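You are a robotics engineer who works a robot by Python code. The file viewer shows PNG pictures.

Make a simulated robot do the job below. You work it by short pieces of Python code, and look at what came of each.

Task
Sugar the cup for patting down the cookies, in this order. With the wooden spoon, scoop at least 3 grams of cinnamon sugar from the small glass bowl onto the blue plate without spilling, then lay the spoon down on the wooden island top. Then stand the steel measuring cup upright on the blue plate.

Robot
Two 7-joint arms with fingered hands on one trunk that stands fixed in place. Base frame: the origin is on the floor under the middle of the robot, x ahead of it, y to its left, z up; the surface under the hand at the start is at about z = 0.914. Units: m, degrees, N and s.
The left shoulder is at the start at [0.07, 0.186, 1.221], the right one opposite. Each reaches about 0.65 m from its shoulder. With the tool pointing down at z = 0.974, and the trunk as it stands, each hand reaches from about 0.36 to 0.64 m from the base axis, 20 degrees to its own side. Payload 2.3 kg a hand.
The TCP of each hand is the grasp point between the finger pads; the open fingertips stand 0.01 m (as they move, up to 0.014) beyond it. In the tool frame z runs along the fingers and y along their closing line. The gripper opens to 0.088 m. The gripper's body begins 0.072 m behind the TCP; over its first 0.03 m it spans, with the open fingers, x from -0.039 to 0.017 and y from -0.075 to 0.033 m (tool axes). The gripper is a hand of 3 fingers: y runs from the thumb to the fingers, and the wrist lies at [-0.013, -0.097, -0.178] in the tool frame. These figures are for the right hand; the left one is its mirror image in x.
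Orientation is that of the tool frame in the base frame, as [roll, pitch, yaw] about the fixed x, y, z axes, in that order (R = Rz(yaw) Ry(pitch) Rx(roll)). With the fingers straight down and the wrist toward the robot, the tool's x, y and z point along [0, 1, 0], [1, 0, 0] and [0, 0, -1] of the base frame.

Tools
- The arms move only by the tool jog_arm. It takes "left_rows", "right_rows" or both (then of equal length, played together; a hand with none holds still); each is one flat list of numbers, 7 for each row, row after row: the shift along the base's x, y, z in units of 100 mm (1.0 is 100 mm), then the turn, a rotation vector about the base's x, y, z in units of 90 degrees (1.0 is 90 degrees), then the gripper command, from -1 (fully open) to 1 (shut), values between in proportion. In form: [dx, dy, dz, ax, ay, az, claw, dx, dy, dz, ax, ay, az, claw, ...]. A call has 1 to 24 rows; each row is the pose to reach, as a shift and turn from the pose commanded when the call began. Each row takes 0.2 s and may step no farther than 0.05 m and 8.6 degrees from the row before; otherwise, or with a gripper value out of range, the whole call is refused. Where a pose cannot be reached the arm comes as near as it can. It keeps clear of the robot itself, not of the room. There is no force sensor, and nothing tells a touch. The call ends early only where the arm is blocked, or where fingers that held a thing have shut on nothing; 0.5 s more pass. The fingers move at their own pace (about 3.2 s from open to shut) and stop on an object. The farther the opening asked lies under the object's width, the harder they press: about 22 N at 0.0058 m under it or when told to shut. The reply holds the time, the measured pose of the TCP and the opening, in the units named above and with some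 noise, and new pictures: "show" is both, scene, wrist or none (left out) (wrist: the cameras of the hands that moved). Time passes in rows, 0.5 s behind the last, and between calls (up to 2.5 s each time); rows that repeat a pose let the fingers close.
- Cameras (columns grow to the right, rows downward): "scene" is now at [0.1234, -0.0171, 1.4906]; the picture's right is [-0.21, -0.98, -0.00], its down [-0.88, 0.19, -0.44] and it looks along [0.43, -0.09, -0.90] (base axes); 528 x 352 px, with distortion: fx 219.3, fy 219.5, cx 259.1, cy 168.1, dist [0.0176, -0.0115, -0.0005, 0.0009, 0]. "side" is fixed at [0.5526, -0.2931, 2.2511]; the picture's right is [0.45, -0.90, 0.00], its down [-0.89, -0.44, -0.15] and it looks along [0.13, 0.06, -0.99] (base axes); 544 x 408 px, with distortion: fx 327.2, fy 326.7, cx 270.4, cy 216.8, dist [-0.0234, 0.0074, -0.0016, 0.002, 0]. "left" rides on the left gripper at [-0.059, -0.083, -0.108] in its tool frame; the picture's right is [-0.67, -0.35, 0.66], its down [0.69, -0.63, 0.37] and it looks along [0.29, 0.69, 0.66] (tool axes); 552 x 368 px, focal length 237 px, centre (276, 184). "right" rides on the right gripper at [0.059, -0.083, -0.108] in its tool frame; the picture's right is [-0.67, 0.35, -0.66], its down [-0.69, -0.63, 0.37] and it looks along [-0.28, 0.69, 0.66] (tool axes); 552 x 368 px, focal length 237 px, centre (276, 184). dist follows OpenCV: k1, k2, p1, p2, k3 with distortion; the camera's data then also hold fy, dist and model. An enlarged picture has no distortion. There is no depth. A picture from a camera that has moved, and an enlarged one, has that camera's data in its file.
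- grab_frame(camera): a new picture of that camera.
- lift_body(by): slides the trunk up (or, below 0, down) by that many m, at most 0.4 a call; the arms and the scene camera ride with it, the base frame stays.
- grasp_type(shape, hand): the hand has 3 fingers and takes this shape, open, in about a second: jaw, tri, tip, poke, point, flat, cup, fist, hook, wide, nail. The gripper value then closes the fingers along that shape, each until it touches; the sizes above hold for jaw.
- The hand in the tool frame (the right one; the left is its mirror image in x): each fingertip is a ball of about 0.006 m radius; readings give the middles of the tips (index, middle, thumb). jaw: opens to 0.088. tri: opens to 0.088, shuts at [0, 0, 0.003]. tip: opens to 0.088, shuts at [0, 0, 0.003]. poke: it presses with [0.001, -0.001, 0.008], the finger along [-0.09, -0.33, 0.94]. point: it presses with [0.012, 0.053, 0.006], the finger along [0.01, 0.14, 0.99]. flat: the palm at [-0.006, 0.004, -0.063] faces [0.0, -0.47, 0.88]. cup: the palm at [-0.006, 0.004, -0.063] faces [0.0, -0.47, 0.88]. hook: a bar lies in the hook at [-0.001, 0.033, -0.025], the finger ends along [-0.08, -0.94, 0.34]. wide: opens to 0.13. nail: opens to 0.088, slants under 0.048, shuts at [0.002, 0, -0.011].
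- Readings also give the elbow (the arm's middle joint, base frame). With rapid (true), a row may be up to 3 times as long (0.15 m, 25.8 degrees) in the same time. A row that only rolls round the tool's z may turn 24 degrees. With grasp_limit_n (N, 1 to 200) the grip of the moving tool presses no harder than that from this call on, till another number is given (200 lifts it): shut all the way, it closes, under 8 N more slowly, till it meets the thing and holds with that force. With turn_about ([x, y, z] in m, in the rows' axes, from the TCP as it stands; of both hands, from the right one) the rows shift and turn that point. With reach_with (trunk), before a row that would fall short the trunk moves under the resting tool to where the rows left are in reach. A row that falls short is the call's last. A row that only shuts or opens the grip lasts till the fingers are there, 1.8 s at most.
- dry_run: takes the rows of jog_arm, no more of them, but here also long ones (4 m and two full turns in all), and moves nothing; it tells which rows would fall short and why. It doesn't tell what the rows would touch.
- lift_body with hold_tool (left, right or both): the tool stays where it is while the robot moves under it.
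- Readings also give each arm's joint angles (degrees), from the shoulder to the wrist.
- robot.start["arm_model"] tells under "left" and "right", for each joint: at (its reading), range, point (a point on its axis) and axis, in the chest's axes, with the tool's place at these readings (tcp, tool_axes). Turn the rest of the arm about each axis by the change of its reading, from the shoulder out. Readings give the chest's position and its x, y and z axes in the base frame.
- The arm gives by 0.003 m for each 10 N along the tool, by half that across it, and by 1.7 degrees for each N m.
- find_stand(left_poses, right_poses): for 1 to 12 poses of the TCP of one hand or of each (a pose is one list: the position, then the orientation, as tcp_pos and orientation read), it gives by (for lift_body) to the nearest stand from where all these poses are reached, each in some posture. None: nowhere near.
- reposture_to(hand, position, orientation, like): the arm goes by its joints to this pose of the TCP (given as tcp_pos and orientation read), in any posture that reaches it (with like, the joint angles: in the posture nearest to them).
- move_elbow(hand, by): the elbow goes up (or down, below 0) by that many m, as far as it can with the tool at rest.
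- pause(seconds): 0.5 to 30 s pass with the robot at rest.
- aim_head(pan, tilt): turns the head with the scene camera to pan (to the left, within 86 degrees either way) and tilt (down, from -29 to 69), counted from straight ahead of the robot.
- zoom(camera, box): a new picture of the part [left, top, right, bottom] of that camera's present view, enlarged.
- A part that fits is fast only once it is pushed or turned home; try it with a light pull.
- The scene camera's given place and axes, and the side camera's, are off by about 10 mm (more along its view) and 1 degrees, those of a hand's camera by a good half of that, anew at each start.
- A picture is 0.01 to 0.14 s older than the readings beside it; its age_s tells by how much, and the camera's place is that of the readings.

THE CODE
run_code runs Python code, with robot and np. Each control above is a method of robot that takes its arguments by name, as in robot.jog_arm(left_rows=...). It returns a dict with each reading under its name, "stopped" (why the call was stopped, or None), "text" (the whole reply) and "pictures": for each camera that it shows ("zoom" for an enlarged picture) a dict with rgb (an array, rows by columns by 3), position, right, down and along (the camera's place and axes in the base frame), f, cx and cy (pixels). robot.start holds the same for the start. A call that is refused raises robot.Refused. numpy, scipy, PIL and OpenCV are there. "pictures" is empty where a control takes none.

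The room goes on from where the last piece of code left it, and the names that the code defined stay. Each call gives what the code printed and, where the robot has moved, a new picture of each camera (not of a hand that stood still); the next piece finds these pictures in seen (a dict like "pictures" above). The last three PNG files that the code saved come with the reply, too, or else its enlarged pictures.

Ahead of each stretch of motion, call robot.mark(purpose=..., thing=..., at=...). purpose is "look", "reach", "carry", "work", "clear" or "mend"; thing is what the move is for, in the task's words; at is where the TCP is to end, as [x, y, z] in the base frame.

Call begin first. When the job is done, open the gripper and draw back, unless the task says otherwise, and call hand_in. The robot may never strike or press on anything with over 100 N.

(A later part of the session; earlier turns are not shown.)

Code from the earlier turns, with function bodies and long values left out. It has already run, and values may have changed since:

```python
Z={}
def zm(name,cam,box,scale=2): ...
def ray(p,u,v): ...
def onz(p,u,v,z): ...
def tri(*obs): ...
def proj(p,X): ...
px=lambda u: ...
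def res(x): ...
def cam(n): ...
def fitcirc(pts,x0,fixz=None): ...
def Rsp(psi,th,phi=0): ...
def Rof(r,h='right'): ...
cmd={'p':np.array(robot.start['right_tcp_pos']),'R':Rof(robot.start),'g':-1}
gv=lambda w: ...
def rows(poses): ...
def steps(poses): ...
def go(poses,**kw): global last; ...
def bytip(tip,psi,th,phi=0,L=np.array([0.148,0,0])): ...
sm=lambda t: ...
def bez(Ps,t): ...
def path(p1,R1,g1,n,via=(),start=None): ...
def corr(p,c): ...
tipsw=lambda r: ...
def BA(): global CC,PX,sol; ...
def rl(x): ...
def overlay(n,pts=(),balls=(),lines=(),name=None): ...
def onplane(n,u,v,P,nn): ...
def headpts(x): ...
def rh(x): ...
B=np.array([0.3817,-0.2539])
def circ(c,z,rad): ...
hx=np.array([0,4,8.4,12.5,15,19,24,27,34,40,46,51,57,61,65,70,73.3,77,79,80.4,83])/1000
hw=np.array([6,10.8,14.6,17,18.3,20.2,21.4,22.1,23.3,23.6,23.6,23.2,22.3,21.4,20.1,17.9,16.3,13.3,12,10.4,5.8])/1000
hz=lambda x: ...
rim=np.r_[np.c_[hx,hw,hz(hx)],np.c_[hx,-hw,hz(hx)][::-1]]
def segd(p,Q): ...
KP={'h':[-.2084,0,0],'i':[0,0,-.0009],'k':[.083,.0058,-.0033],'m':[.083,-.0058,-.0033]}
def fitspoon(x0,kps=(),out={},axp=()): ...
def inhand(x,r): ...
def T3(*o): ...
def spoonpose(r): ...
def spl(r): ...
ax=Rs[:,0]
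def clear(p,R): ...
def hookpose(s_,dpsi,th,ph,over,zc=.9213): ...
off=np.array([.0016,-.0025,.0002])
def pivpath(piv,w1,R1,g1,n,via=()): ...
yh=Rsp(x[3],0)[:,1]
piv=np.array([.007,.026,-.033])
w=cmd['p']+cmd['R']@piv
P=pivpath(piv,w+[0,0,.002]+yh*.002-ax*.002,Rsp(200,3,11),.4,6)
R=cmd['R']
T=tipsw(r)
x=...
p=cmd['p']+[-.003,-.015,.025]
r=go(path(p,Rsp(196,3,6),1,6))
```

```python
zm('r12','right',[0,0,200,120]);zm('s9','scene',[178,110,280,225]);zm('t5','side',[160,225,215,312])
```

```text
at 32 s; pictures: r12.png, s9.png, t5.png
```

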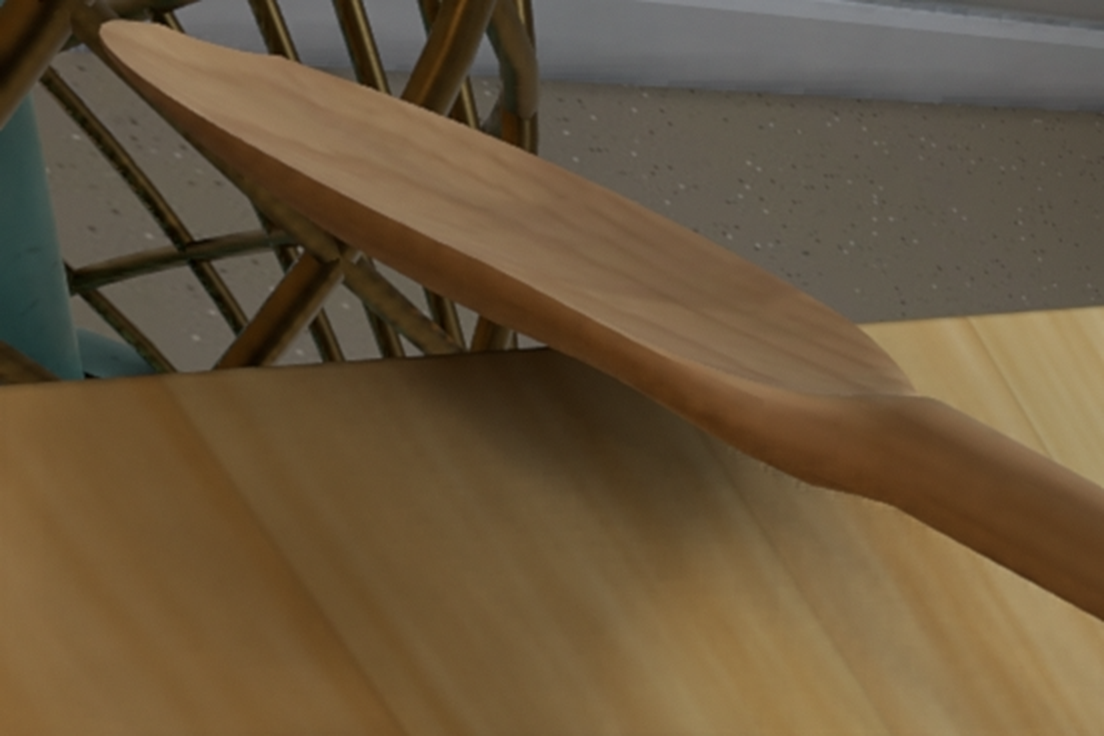

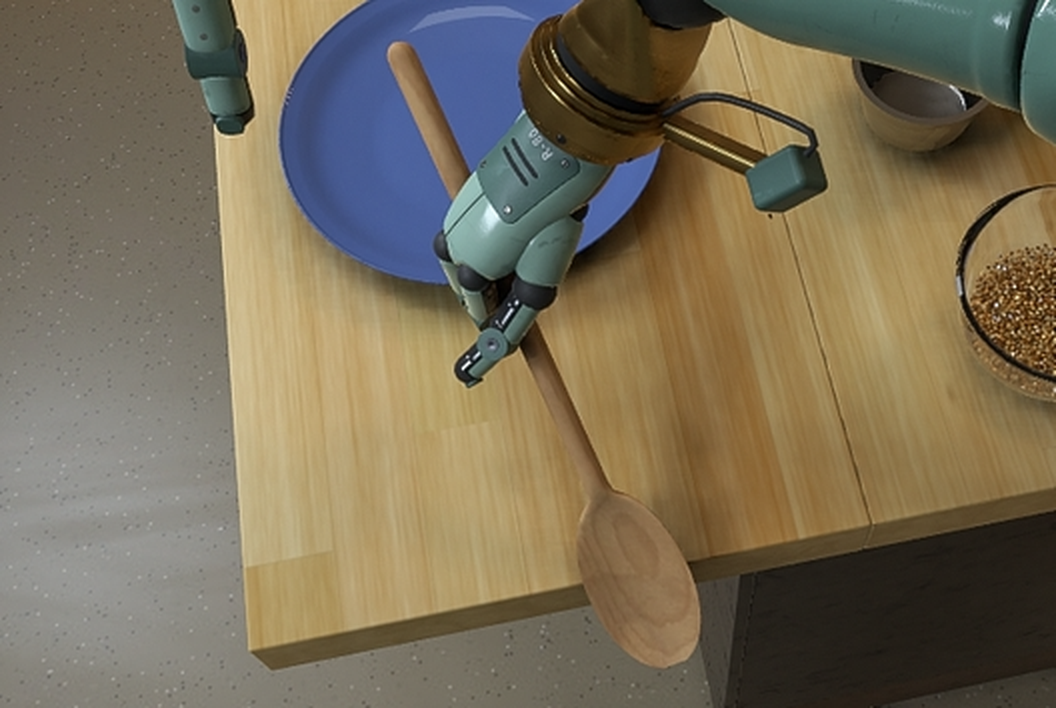

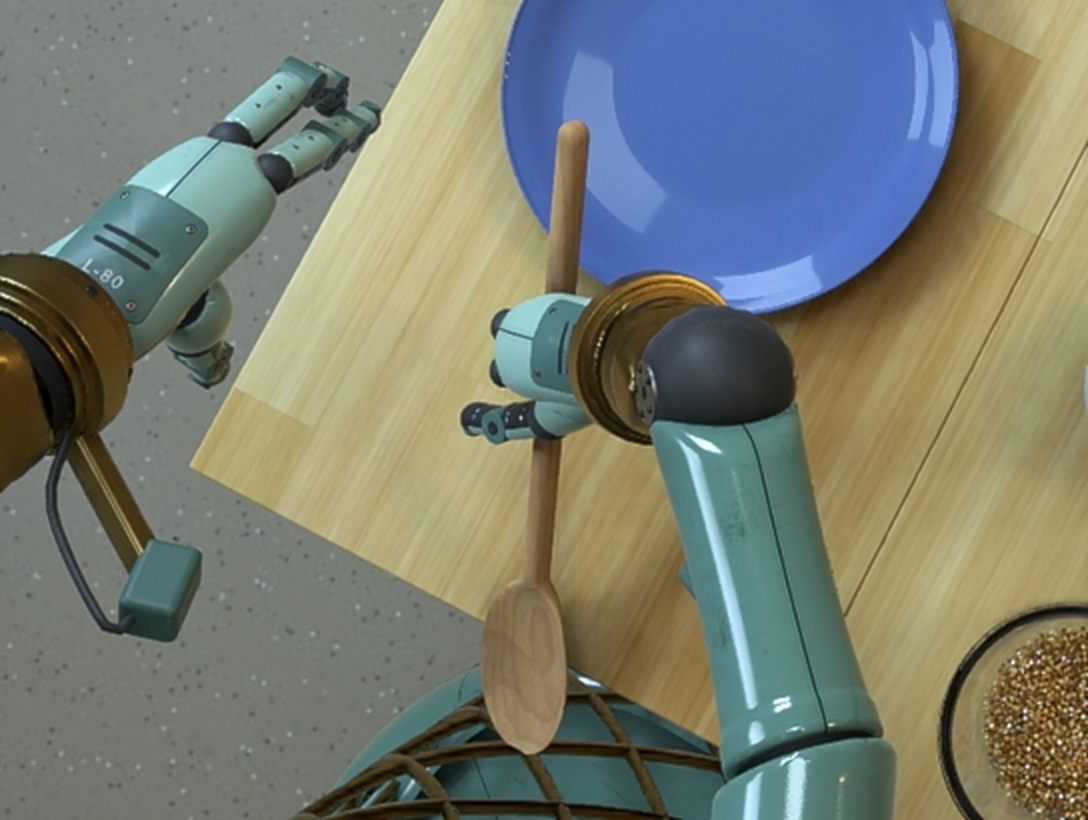

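```python
x=fitspoon([.338,-.025,.94,196,28,35],kps=[('h','s9',402,56),('h','t5',573,137),('i','s9',600,494),('k','s9',662,667),('m','s9',688,658),('k','r12',285,56),('m','r12',162,25)],
out={'r12':[(400,99),(540,158),(700,236),(820,302),(150,84),(250,147),(400,222),(550,297),(680,361)],'s9':[(645,507),(672,540),(694,582),(700,625),(635,654),(606,624),(586,586),(578,540)],'t5':[(481,660),(490,715),(490,610),(562,720)]},axp=[('r10',450,227),('r10',560,285),('r11',200,105),('r11',400,220)])
Pn,Rn=inhand(x,r)
Rs=Rsp(*x[3:]);W=x[:3]+rim@Rs.T;print(W[:21])
print('axis z along head',[(s_,(x[:3]+Rsp(*x[3:])@[s_,0,0]).round(4).tolist()) for s_ in(.03,.04,.05,.06,.07)])
```

```text
spoon [  0.3358  -0.0245   0.9416 195.3508  29.6709  24.0907] rms 0.6462889320054135 1.7941088052529919
neck in tool [0.0999 0.018  0.0016] axis [0.8935 0.0567 0.4454] euler [ 17.6542 -26.4504   3.6286] at x=0 [ 0.      0.0117 -0.0482]
[[ 0.3343 -0.0183  0.9413]
 [ 0.3307 -0.0147  0.9376]
 [ 0.3268 -0.0121  0.9342]
 [ 0.3232 -0.0108  0.9314]
 [ 0.321  -0.0102  0.9297]
 [ 0.3176 -0.0093  0.9271]
 [ 0.3133 -0.0093  0.9243]
 [ 0.3107 -0.0093  0.9226]
 [ 0.3047 -0.0098  0.9188]
 [ 0.2996 -0.0108  0.9158]
 [ 0.2945 -0.0122  0.9129]
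 [ 0.2903 -0.0137  0.9106]
 [ 0.2853 -0.0159  0.9081]
 [ 0.2819 -0.0176  0.9065]
 [ 0.2786 -0.0197  0.905 ]
 [ 0.2744 -0.0229  0.9034]
 [ 0.2717 -0.0251  0.9024]
 [ 0.2687 -0.0288  0.9017]
 [ 0.2671 -0.0304  0.9012]
 [ 0.266  -0.0322  0.9011]
 [ 0.264  -0.0371  0.9014]]
axis z along head [(0.03, [0.3107, -0.0314, 0.9268]), (0.04, [0.3023, -0.0337, 0.9218]), (0.05, [0.2939, -0.036, 0.9169]), (0.06, [0.2855, -0.0383, 0.9119]), (0.07, [0.2772, -0.0406, 0.907])]
at 32 s; pictures: none, as the robot has not moved
```

```python
p=cmd['p']+[.0,-.06,.05]
P=path(p,Rsp(160,3,-5),1,9,via=[cmd['p']+[0,-.005,.04]]);print(steps(P),[round((q[0]+q[1]@(Pn+Rn@[.083,0,0]))[2],3) for q in P])
r=go(P)
zm('r10','right',[0,0,552,368]);overlay('r10',lines=spl(r));zm('s9','scene',[178,110,300,225]);overlay('s9',lines=spl(r));zm('r13','right',[0,0,200,120])
```

```text
(np.float64(0.01359540715573441), np.float64(6.147013151586525)) [np.float64(0.902), np.float64(0.909), np.float64(0.918), np.float64(0.927), np.float64(0.936), np.float64(0.944), np.float64(0.949), np.float64(0.953), np.float64(0.954)]
time_s: 35.0
right_tcp_pos: [0.4366, -0.0746, 0.9997]
right_orientation: [174.9, 3.1, 160.4]
right_opening: 0.0
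right_shape: hook
right_fingertips: [[0.0059, -0.0011, -0.0544], [-0.0088, -0.0007, -0.0544], [0.0337, 0.0446, -0.036]]
right_joint angles: [100.9, 41.0, 61.9, 95.6, -61.8, -29.1, -35.5]
right_elbow: [0.2563, -0.3209, 1.2439]
right joints allow a turn about the tool's z of: [10.0, -70.0]
trunk travel left (down, up): [-0.779, 0.061]
chest position: [0.0069, -0.0011, 1.2206]
chest axes: [[1.0, 0.0, -0.0051], [0.0, 1.0, 0.001], [0.0051, -0.001, 1.0]]
head pan, tilt: [-12.2, 63.6]
stopped None err [-0.0011  0.002  -0.0001] [ 0.0601 -0.1279  0.4053]
at 35 s; pictures: scene, right, side, r10.png, s9.png, r13.png
```

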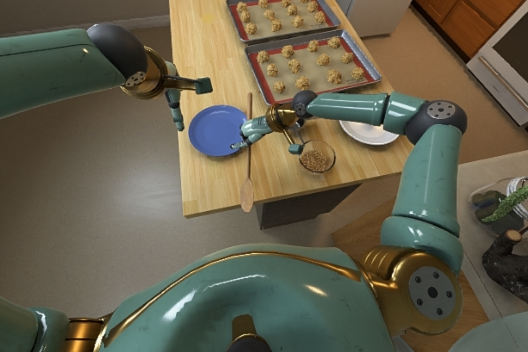

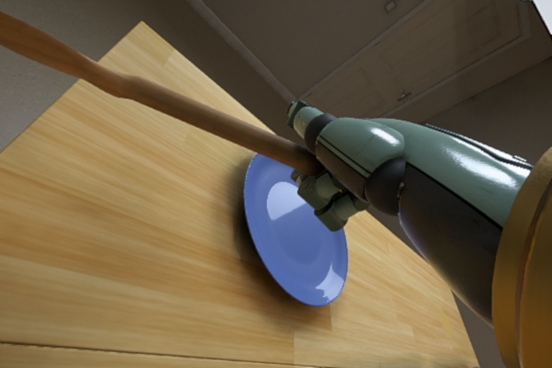

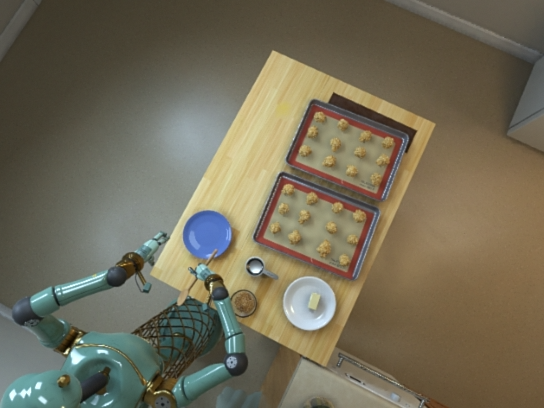

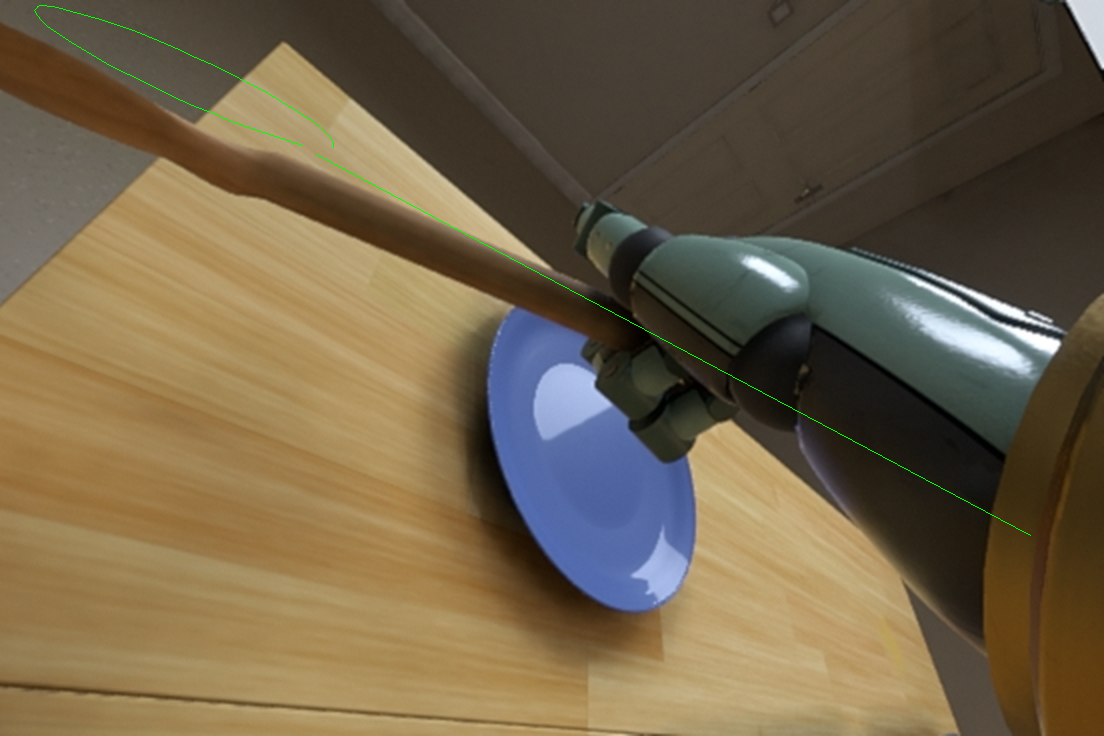

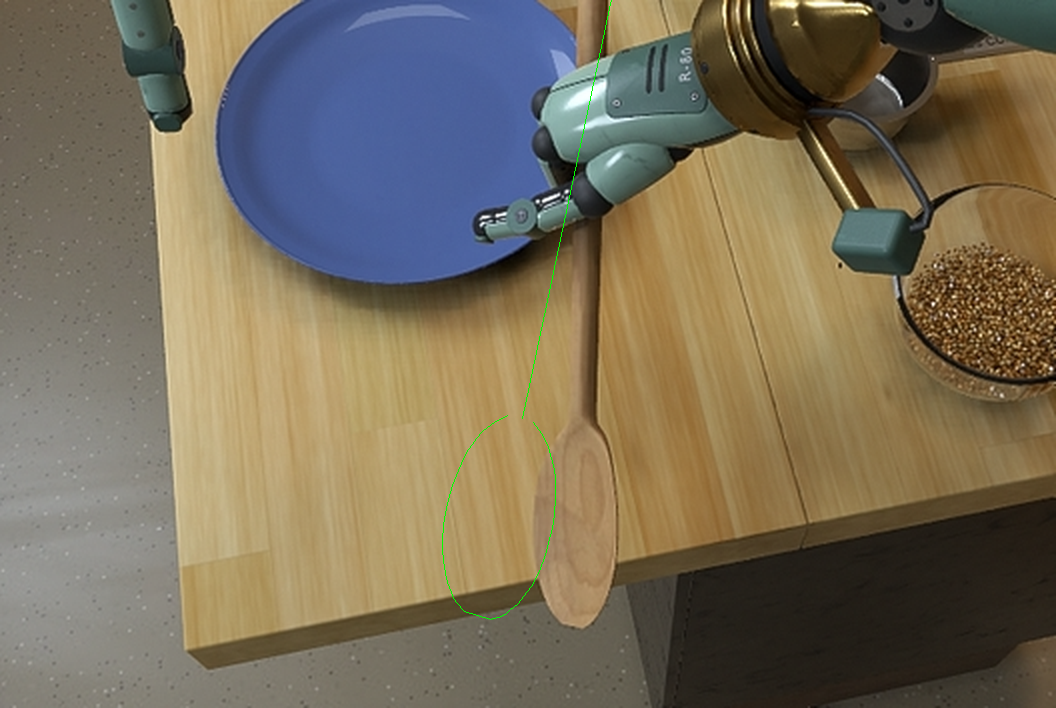

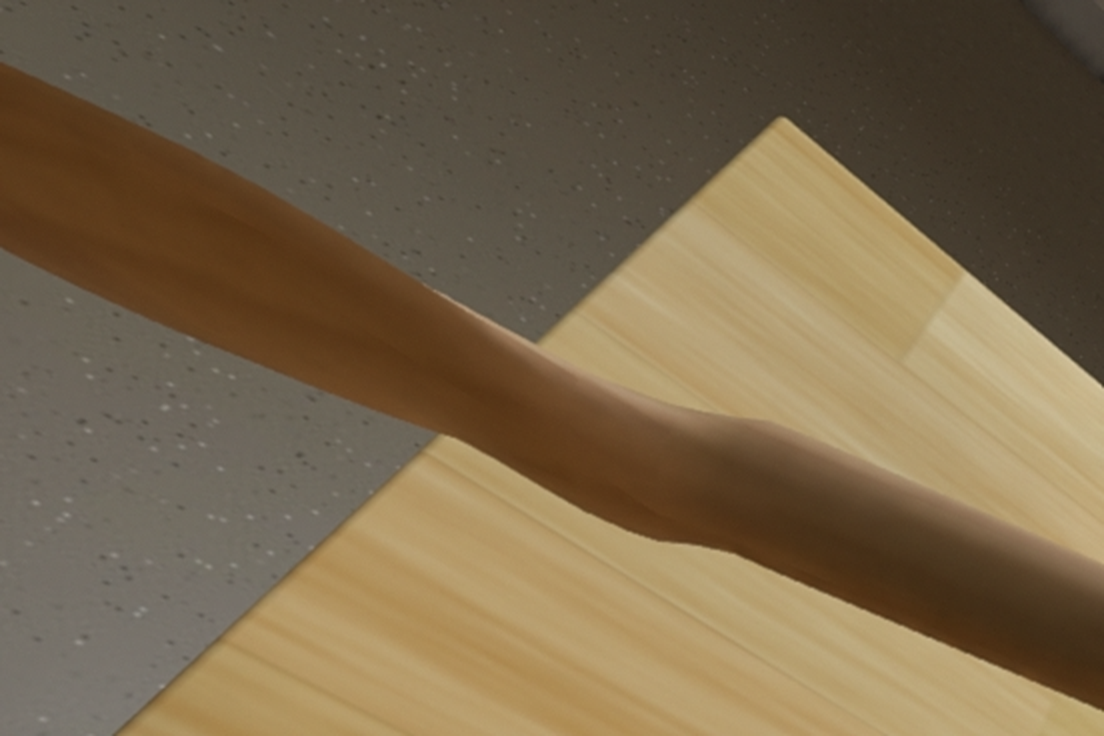

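```python
zm('s9','scene',[210,85,290,220]);zm('t5','side',[170,243,225,312]);zm('l7','left',[380,100,552,368]);zm('s11','scene',[228,172,268,218])
```

```text
at 35 s; pictures: t5.png, l7.png, s11.png
```

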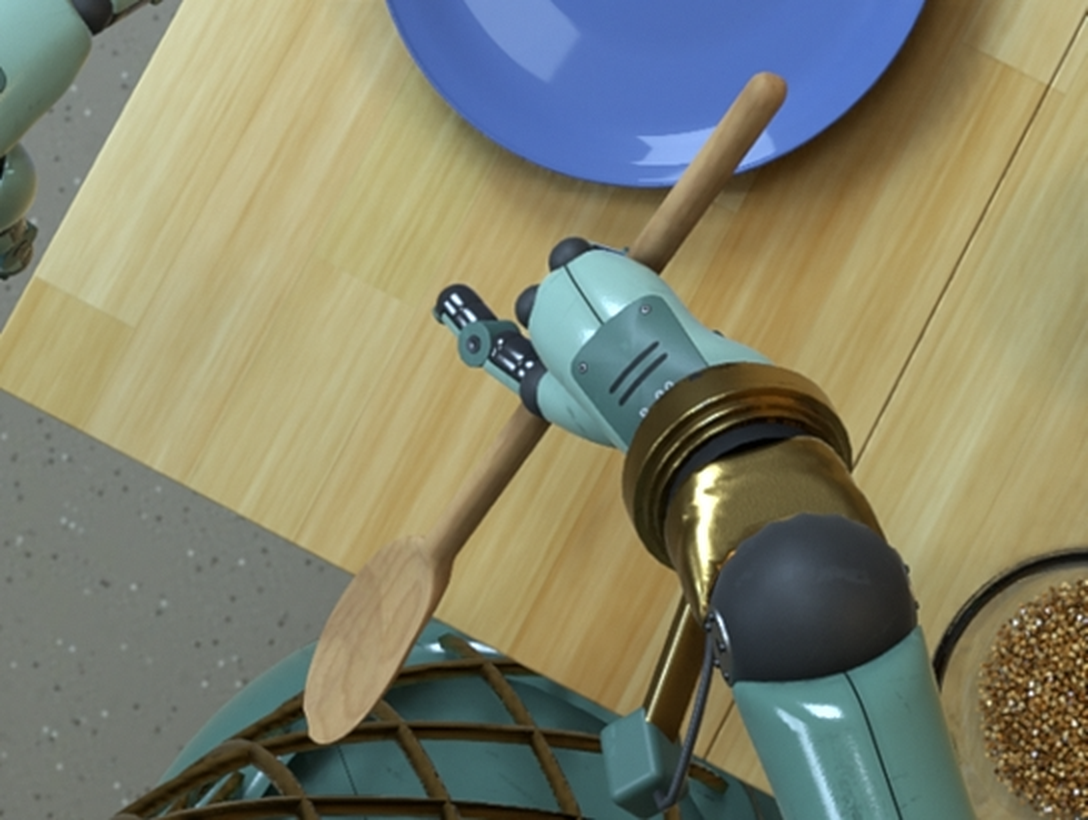

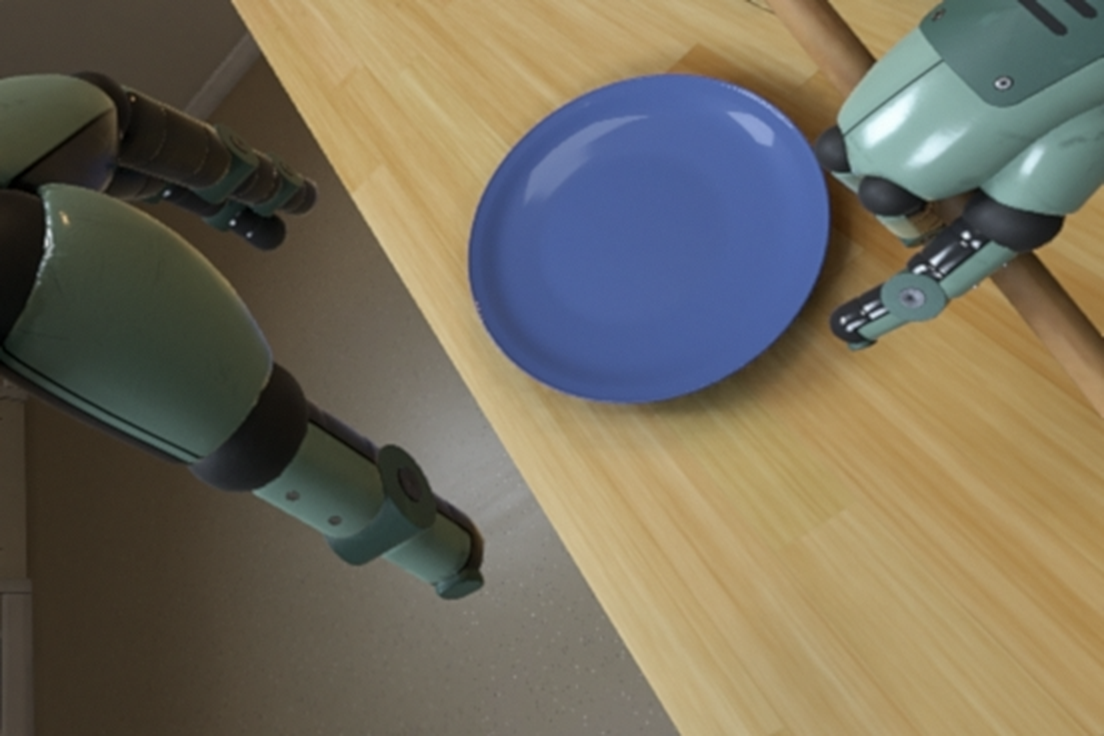

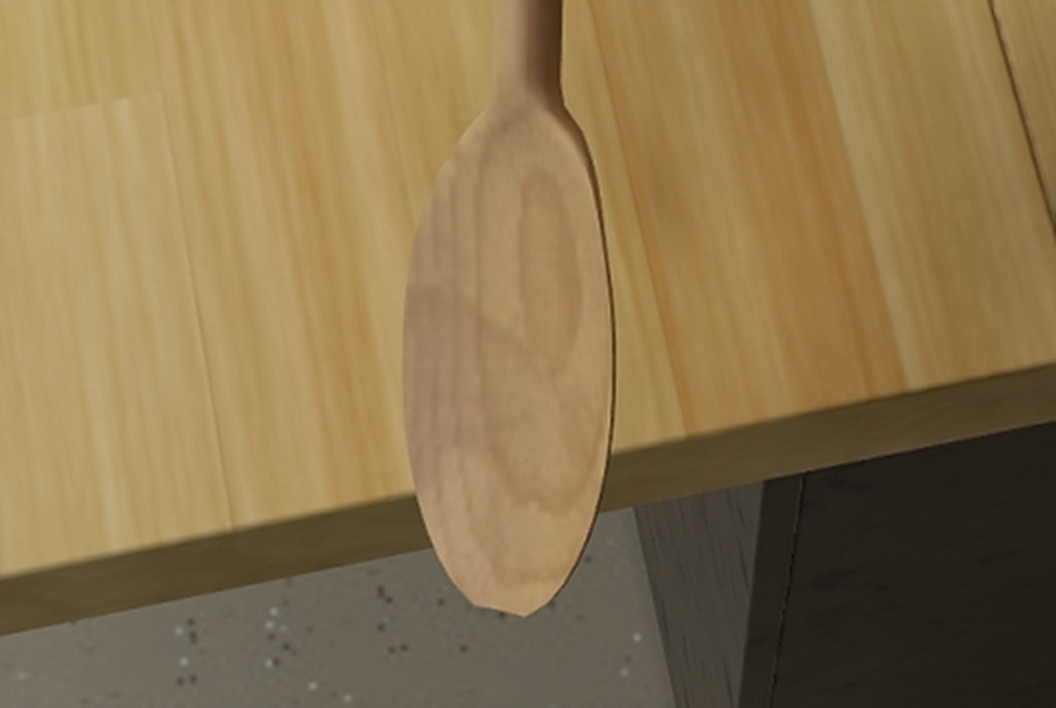

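View /workdir/runs/start0/s9.png

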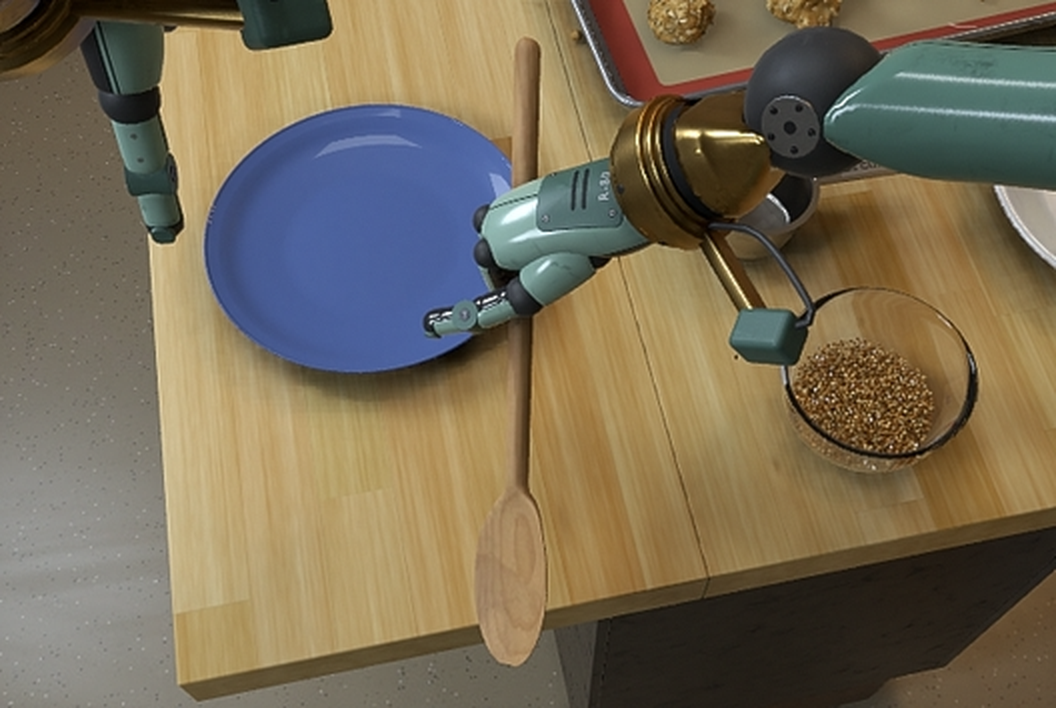

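```python
x=fitspoon([.34,-.05,.99,171,28,40],kps=[('h','s9',527,52),('h','t5',766,93),('i','s11',526,101),('k','s11',476,607),('m','s11',525,617),('m','t5',316,743),('k','t5',309,735)],
out={'s11':[(450,160),(420,220),(406,300),(403,400),(413,490),(438,560),(560,590),(590,530),(606,450),(611,350),(604,250),(592,180)],'t5':[(340,603),(315,655),(304,700),(370,560),(350,732)],'r13':[(100,114),(250,186),(400,271),(540,348)]},axp=[('r10',400,228),('r10',560,298),('r13',900,552),('l7',820,25),('l7',1060,326),('s11',528,20)])
Pn,Rn=inhand(x,r)
for nm,v in dict(wrist=[-.013,-.097,-.178],cam=[.059,-.083,-.108],thumb=[.034,.045,-.036],pip=[0,.016,-.028],tcp=[0,0,0],base=[-.012,-.03,-.1]).items():print(nm,Rn.T@(np.array(v)-Pn))
print(r['right_joint angles'])
```

```text
spoon [  0.3384  -0.048    0.9999 166.6918  27.3485  41.2358] rms 1.36099253156255 5.7353267875537846
neck in tool [ 0.1013 -0.0073 -0.0064] axis [ 0.9064 -0.1335  0.4007] euler [ 46.3992 -23.6222  -8.3778] at x=0 [ 0.      0.0076 -0.0512]
wrist [-0.1604 -0.1575 -0.0045]
cam [-0.0689 -0.1144  0.003 ]
thumb [-0.0798  0.0308 -0.0286]
pip [-0.1036  0.0215  0.009 ]
tcp [-0.0902  0.0284  0.0375]
base [-0.1372 -0.0574 -0.0009]
[100.9, 41.0, 61.9, 95.6, -61.8, -29.1, -35.5]
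at 35 s; pictures: none, as the robot has not moved
```

```python
overlay('r13',lines=spl(r));overlay('s11',lines=spl(r))
for o in [(('s9',527,52),('t5',766,93)),(('s11',525,617),('t5',316,743)),(('s11',476,607),('t5',309,735))]:
    X,e=tri(*[(cam(n),px(u),px(v)) for n,u,v in o]);print(X,e,Rsp(*x[3:]).T@(X-x[:3]))
Z['s0']=robot.start['pictures']['scene'];Z['t0']=robot.start['pictures']['side']
print(tri((cam('s0'),412,174),(cam('t0'),302,359)))
zm('t6','side',[220,320,440,408])
```

```text
[ 0.5174 -0.0906  1.0969] [np.float64(0.0), np.float64(0.0)] [-0.208  -0.0013 -0.001 ]
[ 0.2639 -0.0334  0.9684] [np.float64(0.0016), np.float64(0.0016)] [ 0.0818 -0.0067 -0.0032]
[ 0.2661 -0.0281  0.9691] [np.float64(0.0039), np.float64(0.0039)] [ 0.0807 -0.0026 -0.007 ]
(array([ 0.2884, -0.5518,  0.8987]), [np.float64(0.0052), np.float64(0.0052)])
at 35 s; pictures: r13.png, s11.png, t6.png
```

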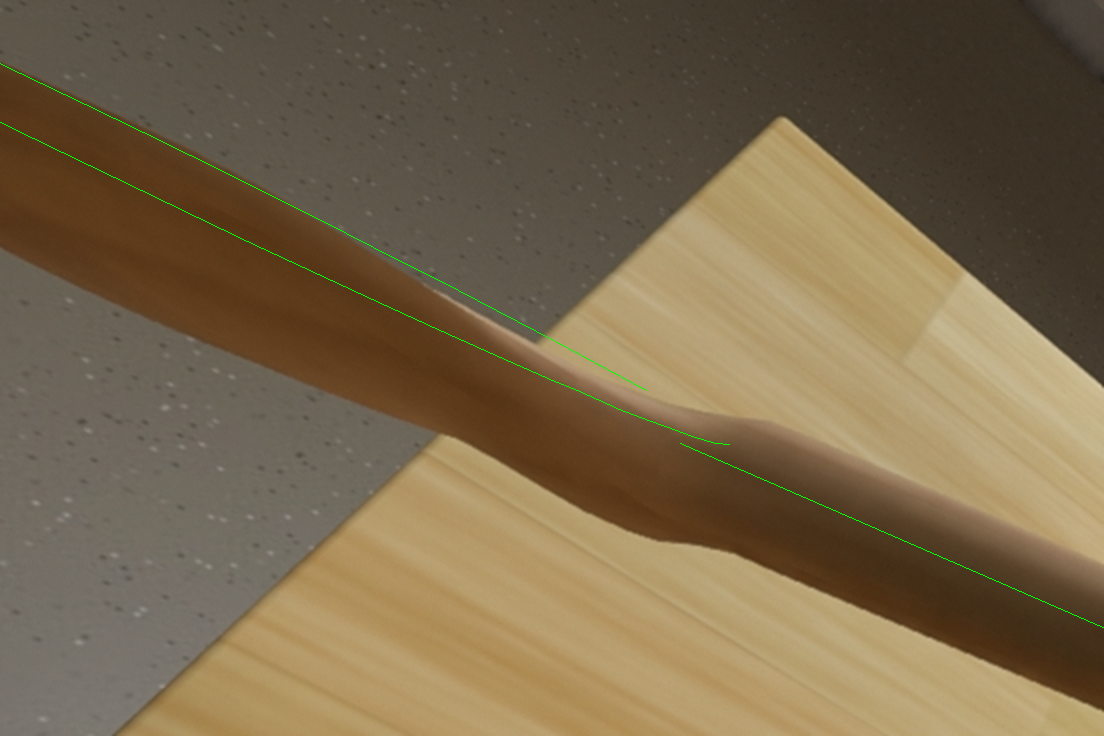

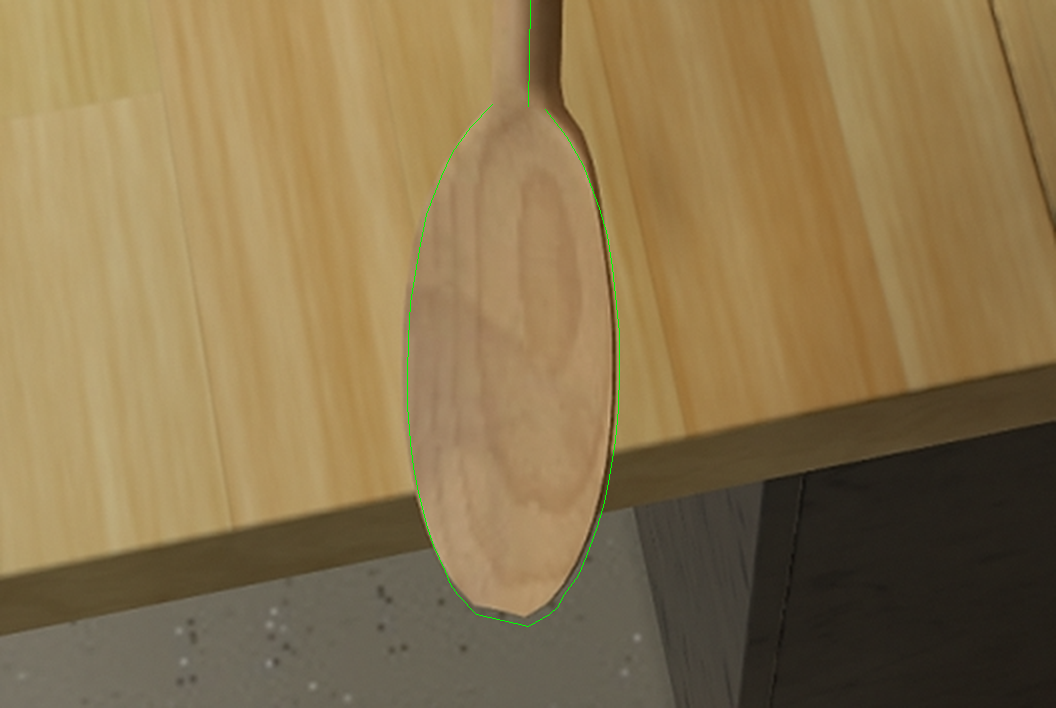

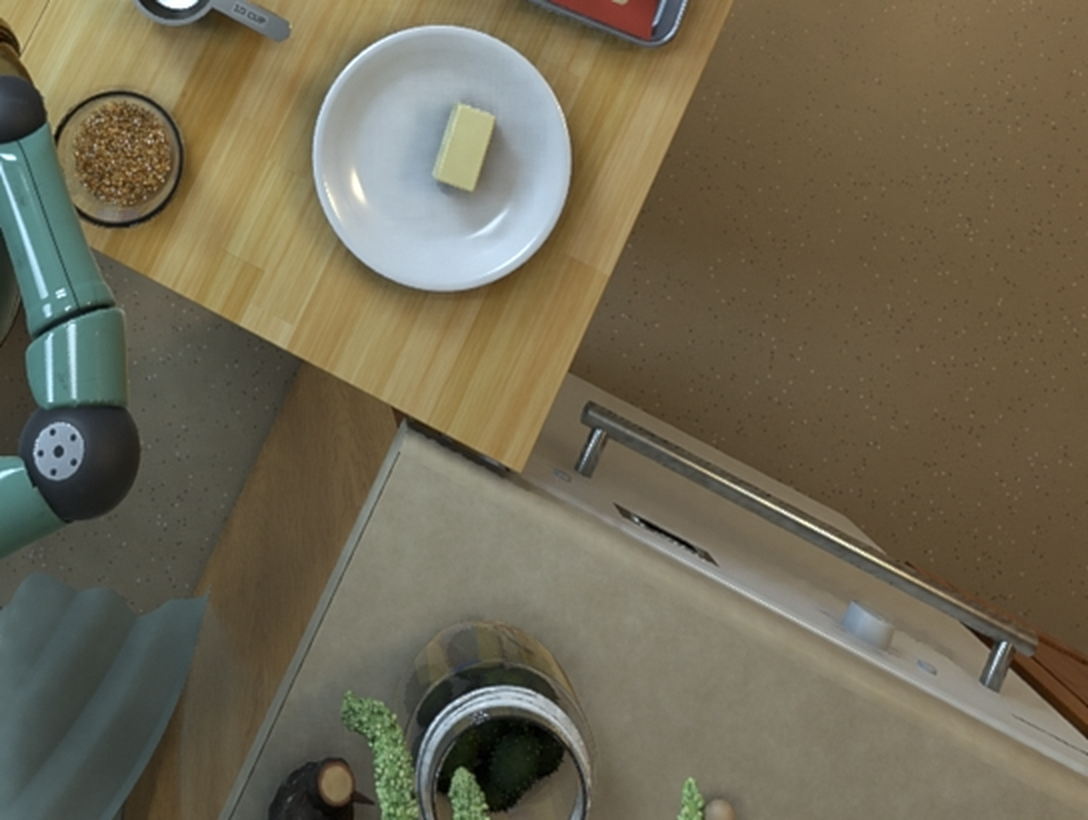

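```python
x=fitspoon(x,kps=[('h','s9',527,52),('h','t5',766,93),('i','s11',526,101),('k','s11',476,607),('m','s11',525,617)],
out={'s11':[(450,160),(420,220),(406,300),(403,400),(413,490),(438,560),(560,590),(590,530),(606,450),(611,350),(604,250),(592,180)],'t5':[(340,603),(315,655),(304,700),(370,560),(350,732),(318,743)],'r13':[(100,114),(250,186),(400,271)]},axp=[('r10',400,228),('r10',560,298),('r13',900,552),('l7',820,25),('l7',1060,326),('s11',528,20)])
Pn,Rn=inhand(x,r)
TIP=np.array([.083,0,-.0033])
def bytip(tip,psi,th,phi=0,pt=TIP):
    Rs=Rsp(psi,th,phi);R=Rs@Rn.T;return (np.array(tip)-Rs@pt-R@Pn+off,R,1)
dep=lambda s:np.interp(s,[0,.015,.03,.05,.065,.076,.083],[.0075,.0095,.0108,.0108,.0088,.0055,.0025])
body=np.array([[a,w*f,hz(a)+.002+(dep(a)-.002)*(1-f*f)] for a,w in zip(hx,hw) for f in(-1,-.7,-.35,0,.35,.7,1)]+[[-s_,0,.0052] for s_ in np.arange(0,.08,.003)])
body=np.r_[body,rim]
prof=np.array([[0,.919],[.022,.919],[.029,.9215],[.035,.926],[.0398,.933],[.0435,.942],[.0468,.955],[.0488,.969],[.0525,.970]])
def bclear(tip,psi,th,phi=0):
    W=np.array(tip)+(body-TIP)@Rsp(psi,th,phi).T;q=np.c_[np.linalg.norm(W[:,:2]-B,axis=1),W[:,2]]
    d=np.array([segd(a,prof) for a in q]);near=(W[:,:2]-B)@[np.cos(np.radians(psi)),np.sin(np.radians(psi))]<-.025
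    return round(d[near].min()*1000,1) if near.any() else None,round(d[~near].min()*1000,1)
PSI=85
U=lambda u,z:np.array([B[0]+u*np.cos(np.radians(PSI)),B[1]+u*np.sin(np.radians(PSI)),z])
key=[(-.008,.985,66),(-.010,.945,66),(-.010,.923,66),(0,.9225,58),(.012,.9225,49),(.023,.9235,41.5),(.030,.9265,36.5),(.0355,.933,30.5),(.0395,.942,24),(.042,.955,16),(.042,.975,7),(.042,1.0,3)]
for u,z,th in key:print(u,z,th,bclear(U(u,z),PSI,th))
off=np.array([.001,-.0015,0])
seq=[bytip(U(u,z),PSI,th) for u,z,th in key]
HC=np.array([.05,0,0])
seq+=[bytip([.47,-.12,1.03],78,3,0,HC),bytip([.55,0,.985],70,5,0,HC),bytip([.55,0,.955],70,18,15,HC),bytip([.55,0,.955],70,35,60,HC)]
P=path(*seq[0],22,via=[[.43,-.2,1.10]]);print(steps(P))
for q in P[::3]:print(q[0],q[0]+q[1]@(Pn+Rn@TIP),q[0]+q[1]@[-.013,-.097,-.178])
print(robot.dry_run(right_rows=rows(P[3::4]+seq))['text'])
for q in seq:print(q[0],q[0]+q[1]@[-.013,-.097,-.178],q[0]+q[1]@[.059,-.083,-.108],q[0]+q[1]@(Pn+Rn@KP['h']))
```

```text
spoon [  0.3391  -0.0477   0.9994 166.3767  27.9539  41.4168] rms 0.4024178880904808 0.8763588772702311
neck in tool [ 0.1007 -0.0068 -0.0058] axis [ 0.9026 -0.129   0.4107] euler [ 46.6274 -24.2504  -8.1336] at x=0 [ 0.      0.0076 -0.0516]
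-0.008 0.985 66 (np.float64(39.8), np.float64(36.7))
-0.01 0.945 66 (np.float64(14.6), np.float64(16.8))
-0.01 0.923 66 (np.float64(5.9), np.float64(3.1))
0 0.9225 58 (np.float64(6.3), np.float64(2.4))
0.012 0.9225 49 (np.float64(5.8), np.float64(2.1))
0.023 0.9235 41.5 (np.float64(5.0), np.float64(2.9))
0.03 0.9265 36.5 (np.float64(4.2), np.float64(2.6))
0.0355 0.933 30.5 (np.float64(3.4), np.float64(3.0))
0.0395 0.942 24 (np.float64(2.8), np.float64(3.3))
0.042 0.955 16 (np.float64(3.1), np.float64(4.3))
0.042 0.975 7 (np.float64(-68.3), np.float64(7.9))
0.042 1.0 3 (np.float64(26.4), np.float64(29.5))
(np.float64(0.022118466464121706), np.float64(4.467687491801352))
[ 0.4376 -0.0781  1.001 ] [ 0.2689 -0.0296  0.9634] [ 0.4018 -0.1845  1.1703]
[ 0.4362 -0.0985  1.0167] [ 0.2738 -0.0401  0.9674] [ 0.3828 -0.1989  1.185 ]
[ 0.4328 -0.1385  1.0435] [ 0.2857 -0.0634  0.9732] [ 0.3481 -0.2247  1.2067]
[ 0.4271 -0.1925  1.0725] [ 0.3056 -0.1002  0.978 ] [ 0.3068 -0.2559  1.2234]
[ 0.4194 -0.2532  1.0971] [ 0.3309 -0.1488  0.981 ] [ 0.2684 -0.288   1.2284]
[ 0.4111 -0.3114  1.114 ] [ 0.3561 -0.2016  0.983 ] [ 0.2396 -0.3176  1.2227]
[ 0.4041 -0.3554  1.1231] [ 0.3748 -0.2453  0.9844] [ 0.2228 -0.34    1.2133]
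[ 0.4013 -0.3728  1.1259] [ 0.382  -0.2634  0.985 ] [ 0.2172 -0.349   1.2085]
every row is in reach
right fingertips at the last pose, as now bent (base frame): [[0.502, -0.113, 1.05], [0.494, -0.126, 1.053], [0.548, -0.119, 1.019]]
[ 0.4013 -0.3728  1.1259] [ 0.2172 -0.349   1.2085] [ 0.262  -0.3217  1.1218] [ 0.3714 -0.3844  1.2499]
[ 0.4011 -0.3748  1.0859] [ 0.217  -0.351   1.1685] [ 0.2618 -0.3237  1.0818] [ 0.3712 -0.3864  1.2099]
[ 0.4011 -0.3748  1.0639] [ 0.217  -0.351   1.1465] [ 0.2618 -0.3237  1.0598] [ 0.3712 -0.3864  1.1879]
[ 0.4004 -0.3833  1.0471] [ 0.2153 -0.3711  1.13  ] [ 0.2611 -0.332   1.0484] [ 0.369  -0.412   1.1679]
[ 0.3998 -0.3893  1.0259] [ 0.2136 -0.3899  1.1071] [ 0.2605 -0.3386  1.0332] [ 0.3669 -0.4364  1.1403]
[ 0.3997 -0.3905  1.0072] [ 0.2126 -0.4016  1.0855] [ 0.2603 -0.3411  1.0195] [ 0.3655 -0.4521  1.1141]
[ 0.3998 -0.3902  0.9963] [ 0.2121 -0.408   1.0719] [ 0.2602 -0.3421  1.0118] [ 0.3647 -0.4608  1.0972]
[ 0.3997 -0.3911  0.9854] [ 0.2113 -0.4165  1.0571] [ 0.26   -0.3448  1.0045] [ 0.3638 -0.4718  1.0781]
[ 0.3996 -0.392   0.9749] [ 0.2106 -0.4252  1.0414] [ 0.2597 -0.348   0.9978] [ 0.3628 -0.4826  1.0575]
[ 0.3996 -0.3924  0.9634] [ 0.2098 -0.4343  1.0223] [ 0.2594 -0.3518  0.9904] [ 0.3619 -0.4935  1.0321]
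[ 0.3996 -0.3915  0.9556] [ 0.2091 -0.4419  1.0046] [ 0.259  -0.3555  0.9867] [ 0.3611 -0.5021  1.0072]
[ 0.3998 -0.3897  0.9683] [ 0.209  -0.4434  1.0126] [ 0.259 -0.356  1.001] [ 0.361  -0.5036  1.012 ]
[ 0.4698 -0.2656  0.9999] [ 0.2738 -0.2956  1.0442] [ 0.3341 -0.2149  1.0326] [ 0.4173 -0.3739  1.0435]
[ 0.5294 -0.1449  0.9599] [ 0.3317 -0.1459  1.0066] [ 0.4025 -0.0748  0.9918] [ 0.463  -0.2434  1.0075]
[ 0.518  -0.1449  0.9566] [ 0.3453 -0.1266  1.0619] [ 0.41   -0.0629  1.0168] [ 0.4669 -0.2324  1.0348]
[ 0.4864 -0.1261  0.9992] [ 0.4475 -0.0646  1.1889] [ 0.4797 -0.0206  1.1034] [ 0.4786 -0.2004  1.1032]
at 35 s; pictures: scene, side
```

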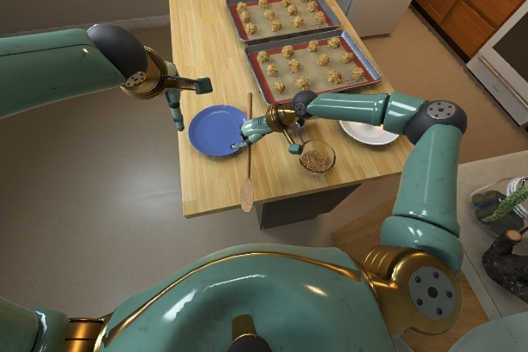

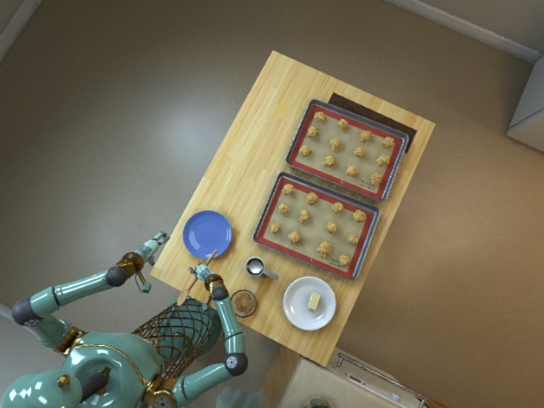

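```python
P=path(*seq[0],20,via=[[.43,-.2,1.13]]);print(steps(P))
robot.mark(purpose='carry',thing='wooden spoon',at=seq[0][0].tolist())
r=go(P)
bl=[circ(B,.9692,.0525),circ(B,.933,.0396)]
zm('r10','right',[0,0,552,368]);overlay('r10',lines=spl(r)+bl);zm('s9','scene',[285,110,385,190]);overlay('s9',lines=spl(r)+bl);zm('t5','side',[220,280,290,335]);overlay('t5',lines=spl(r)+bl)
```

```text
(np.float64(0.024257121933458796), np.float64(4.91160531332788))
time_s: 39.5
right_tcp_pos: [0.4, -0.3713, 1.1266]
right_orientation: [148.3, 42.0, 100.9]
right_opening: 0.0
right_shape: hook
right_fingertips: [[0.0074, -0.0013, -0.0541], [-0.0082, -0.002, -0.0563], [0.0337, 0.0446, -0.036]]
right_joint angles: [144.3, 120.9, 50.0, 134.4, -135.1, -45.9, -12.8]
right_elbow: [0.0239, -0.3905, 1.1299]
right joints allow a turn about the tool's z of: [30.0, -300.0]
trunk travel left (down, up): [-0.779, 0.061]
chest position: [0.0037, -0.0026, 1.2216]
chest axes: [[1.0, 0.0, -0.0032], [0.0, 1.0, 0.0024], [0.0032, -0.0024, 1.0]]
head pan, tilt: [-12.2, 63.6]
stopped None err [-0.0013  0.0015  0.0007] [-0.0458  0.2528  0.1846]
at 40 s; pictures: scene, right, side, r10.png, s9.png, t5.png
```

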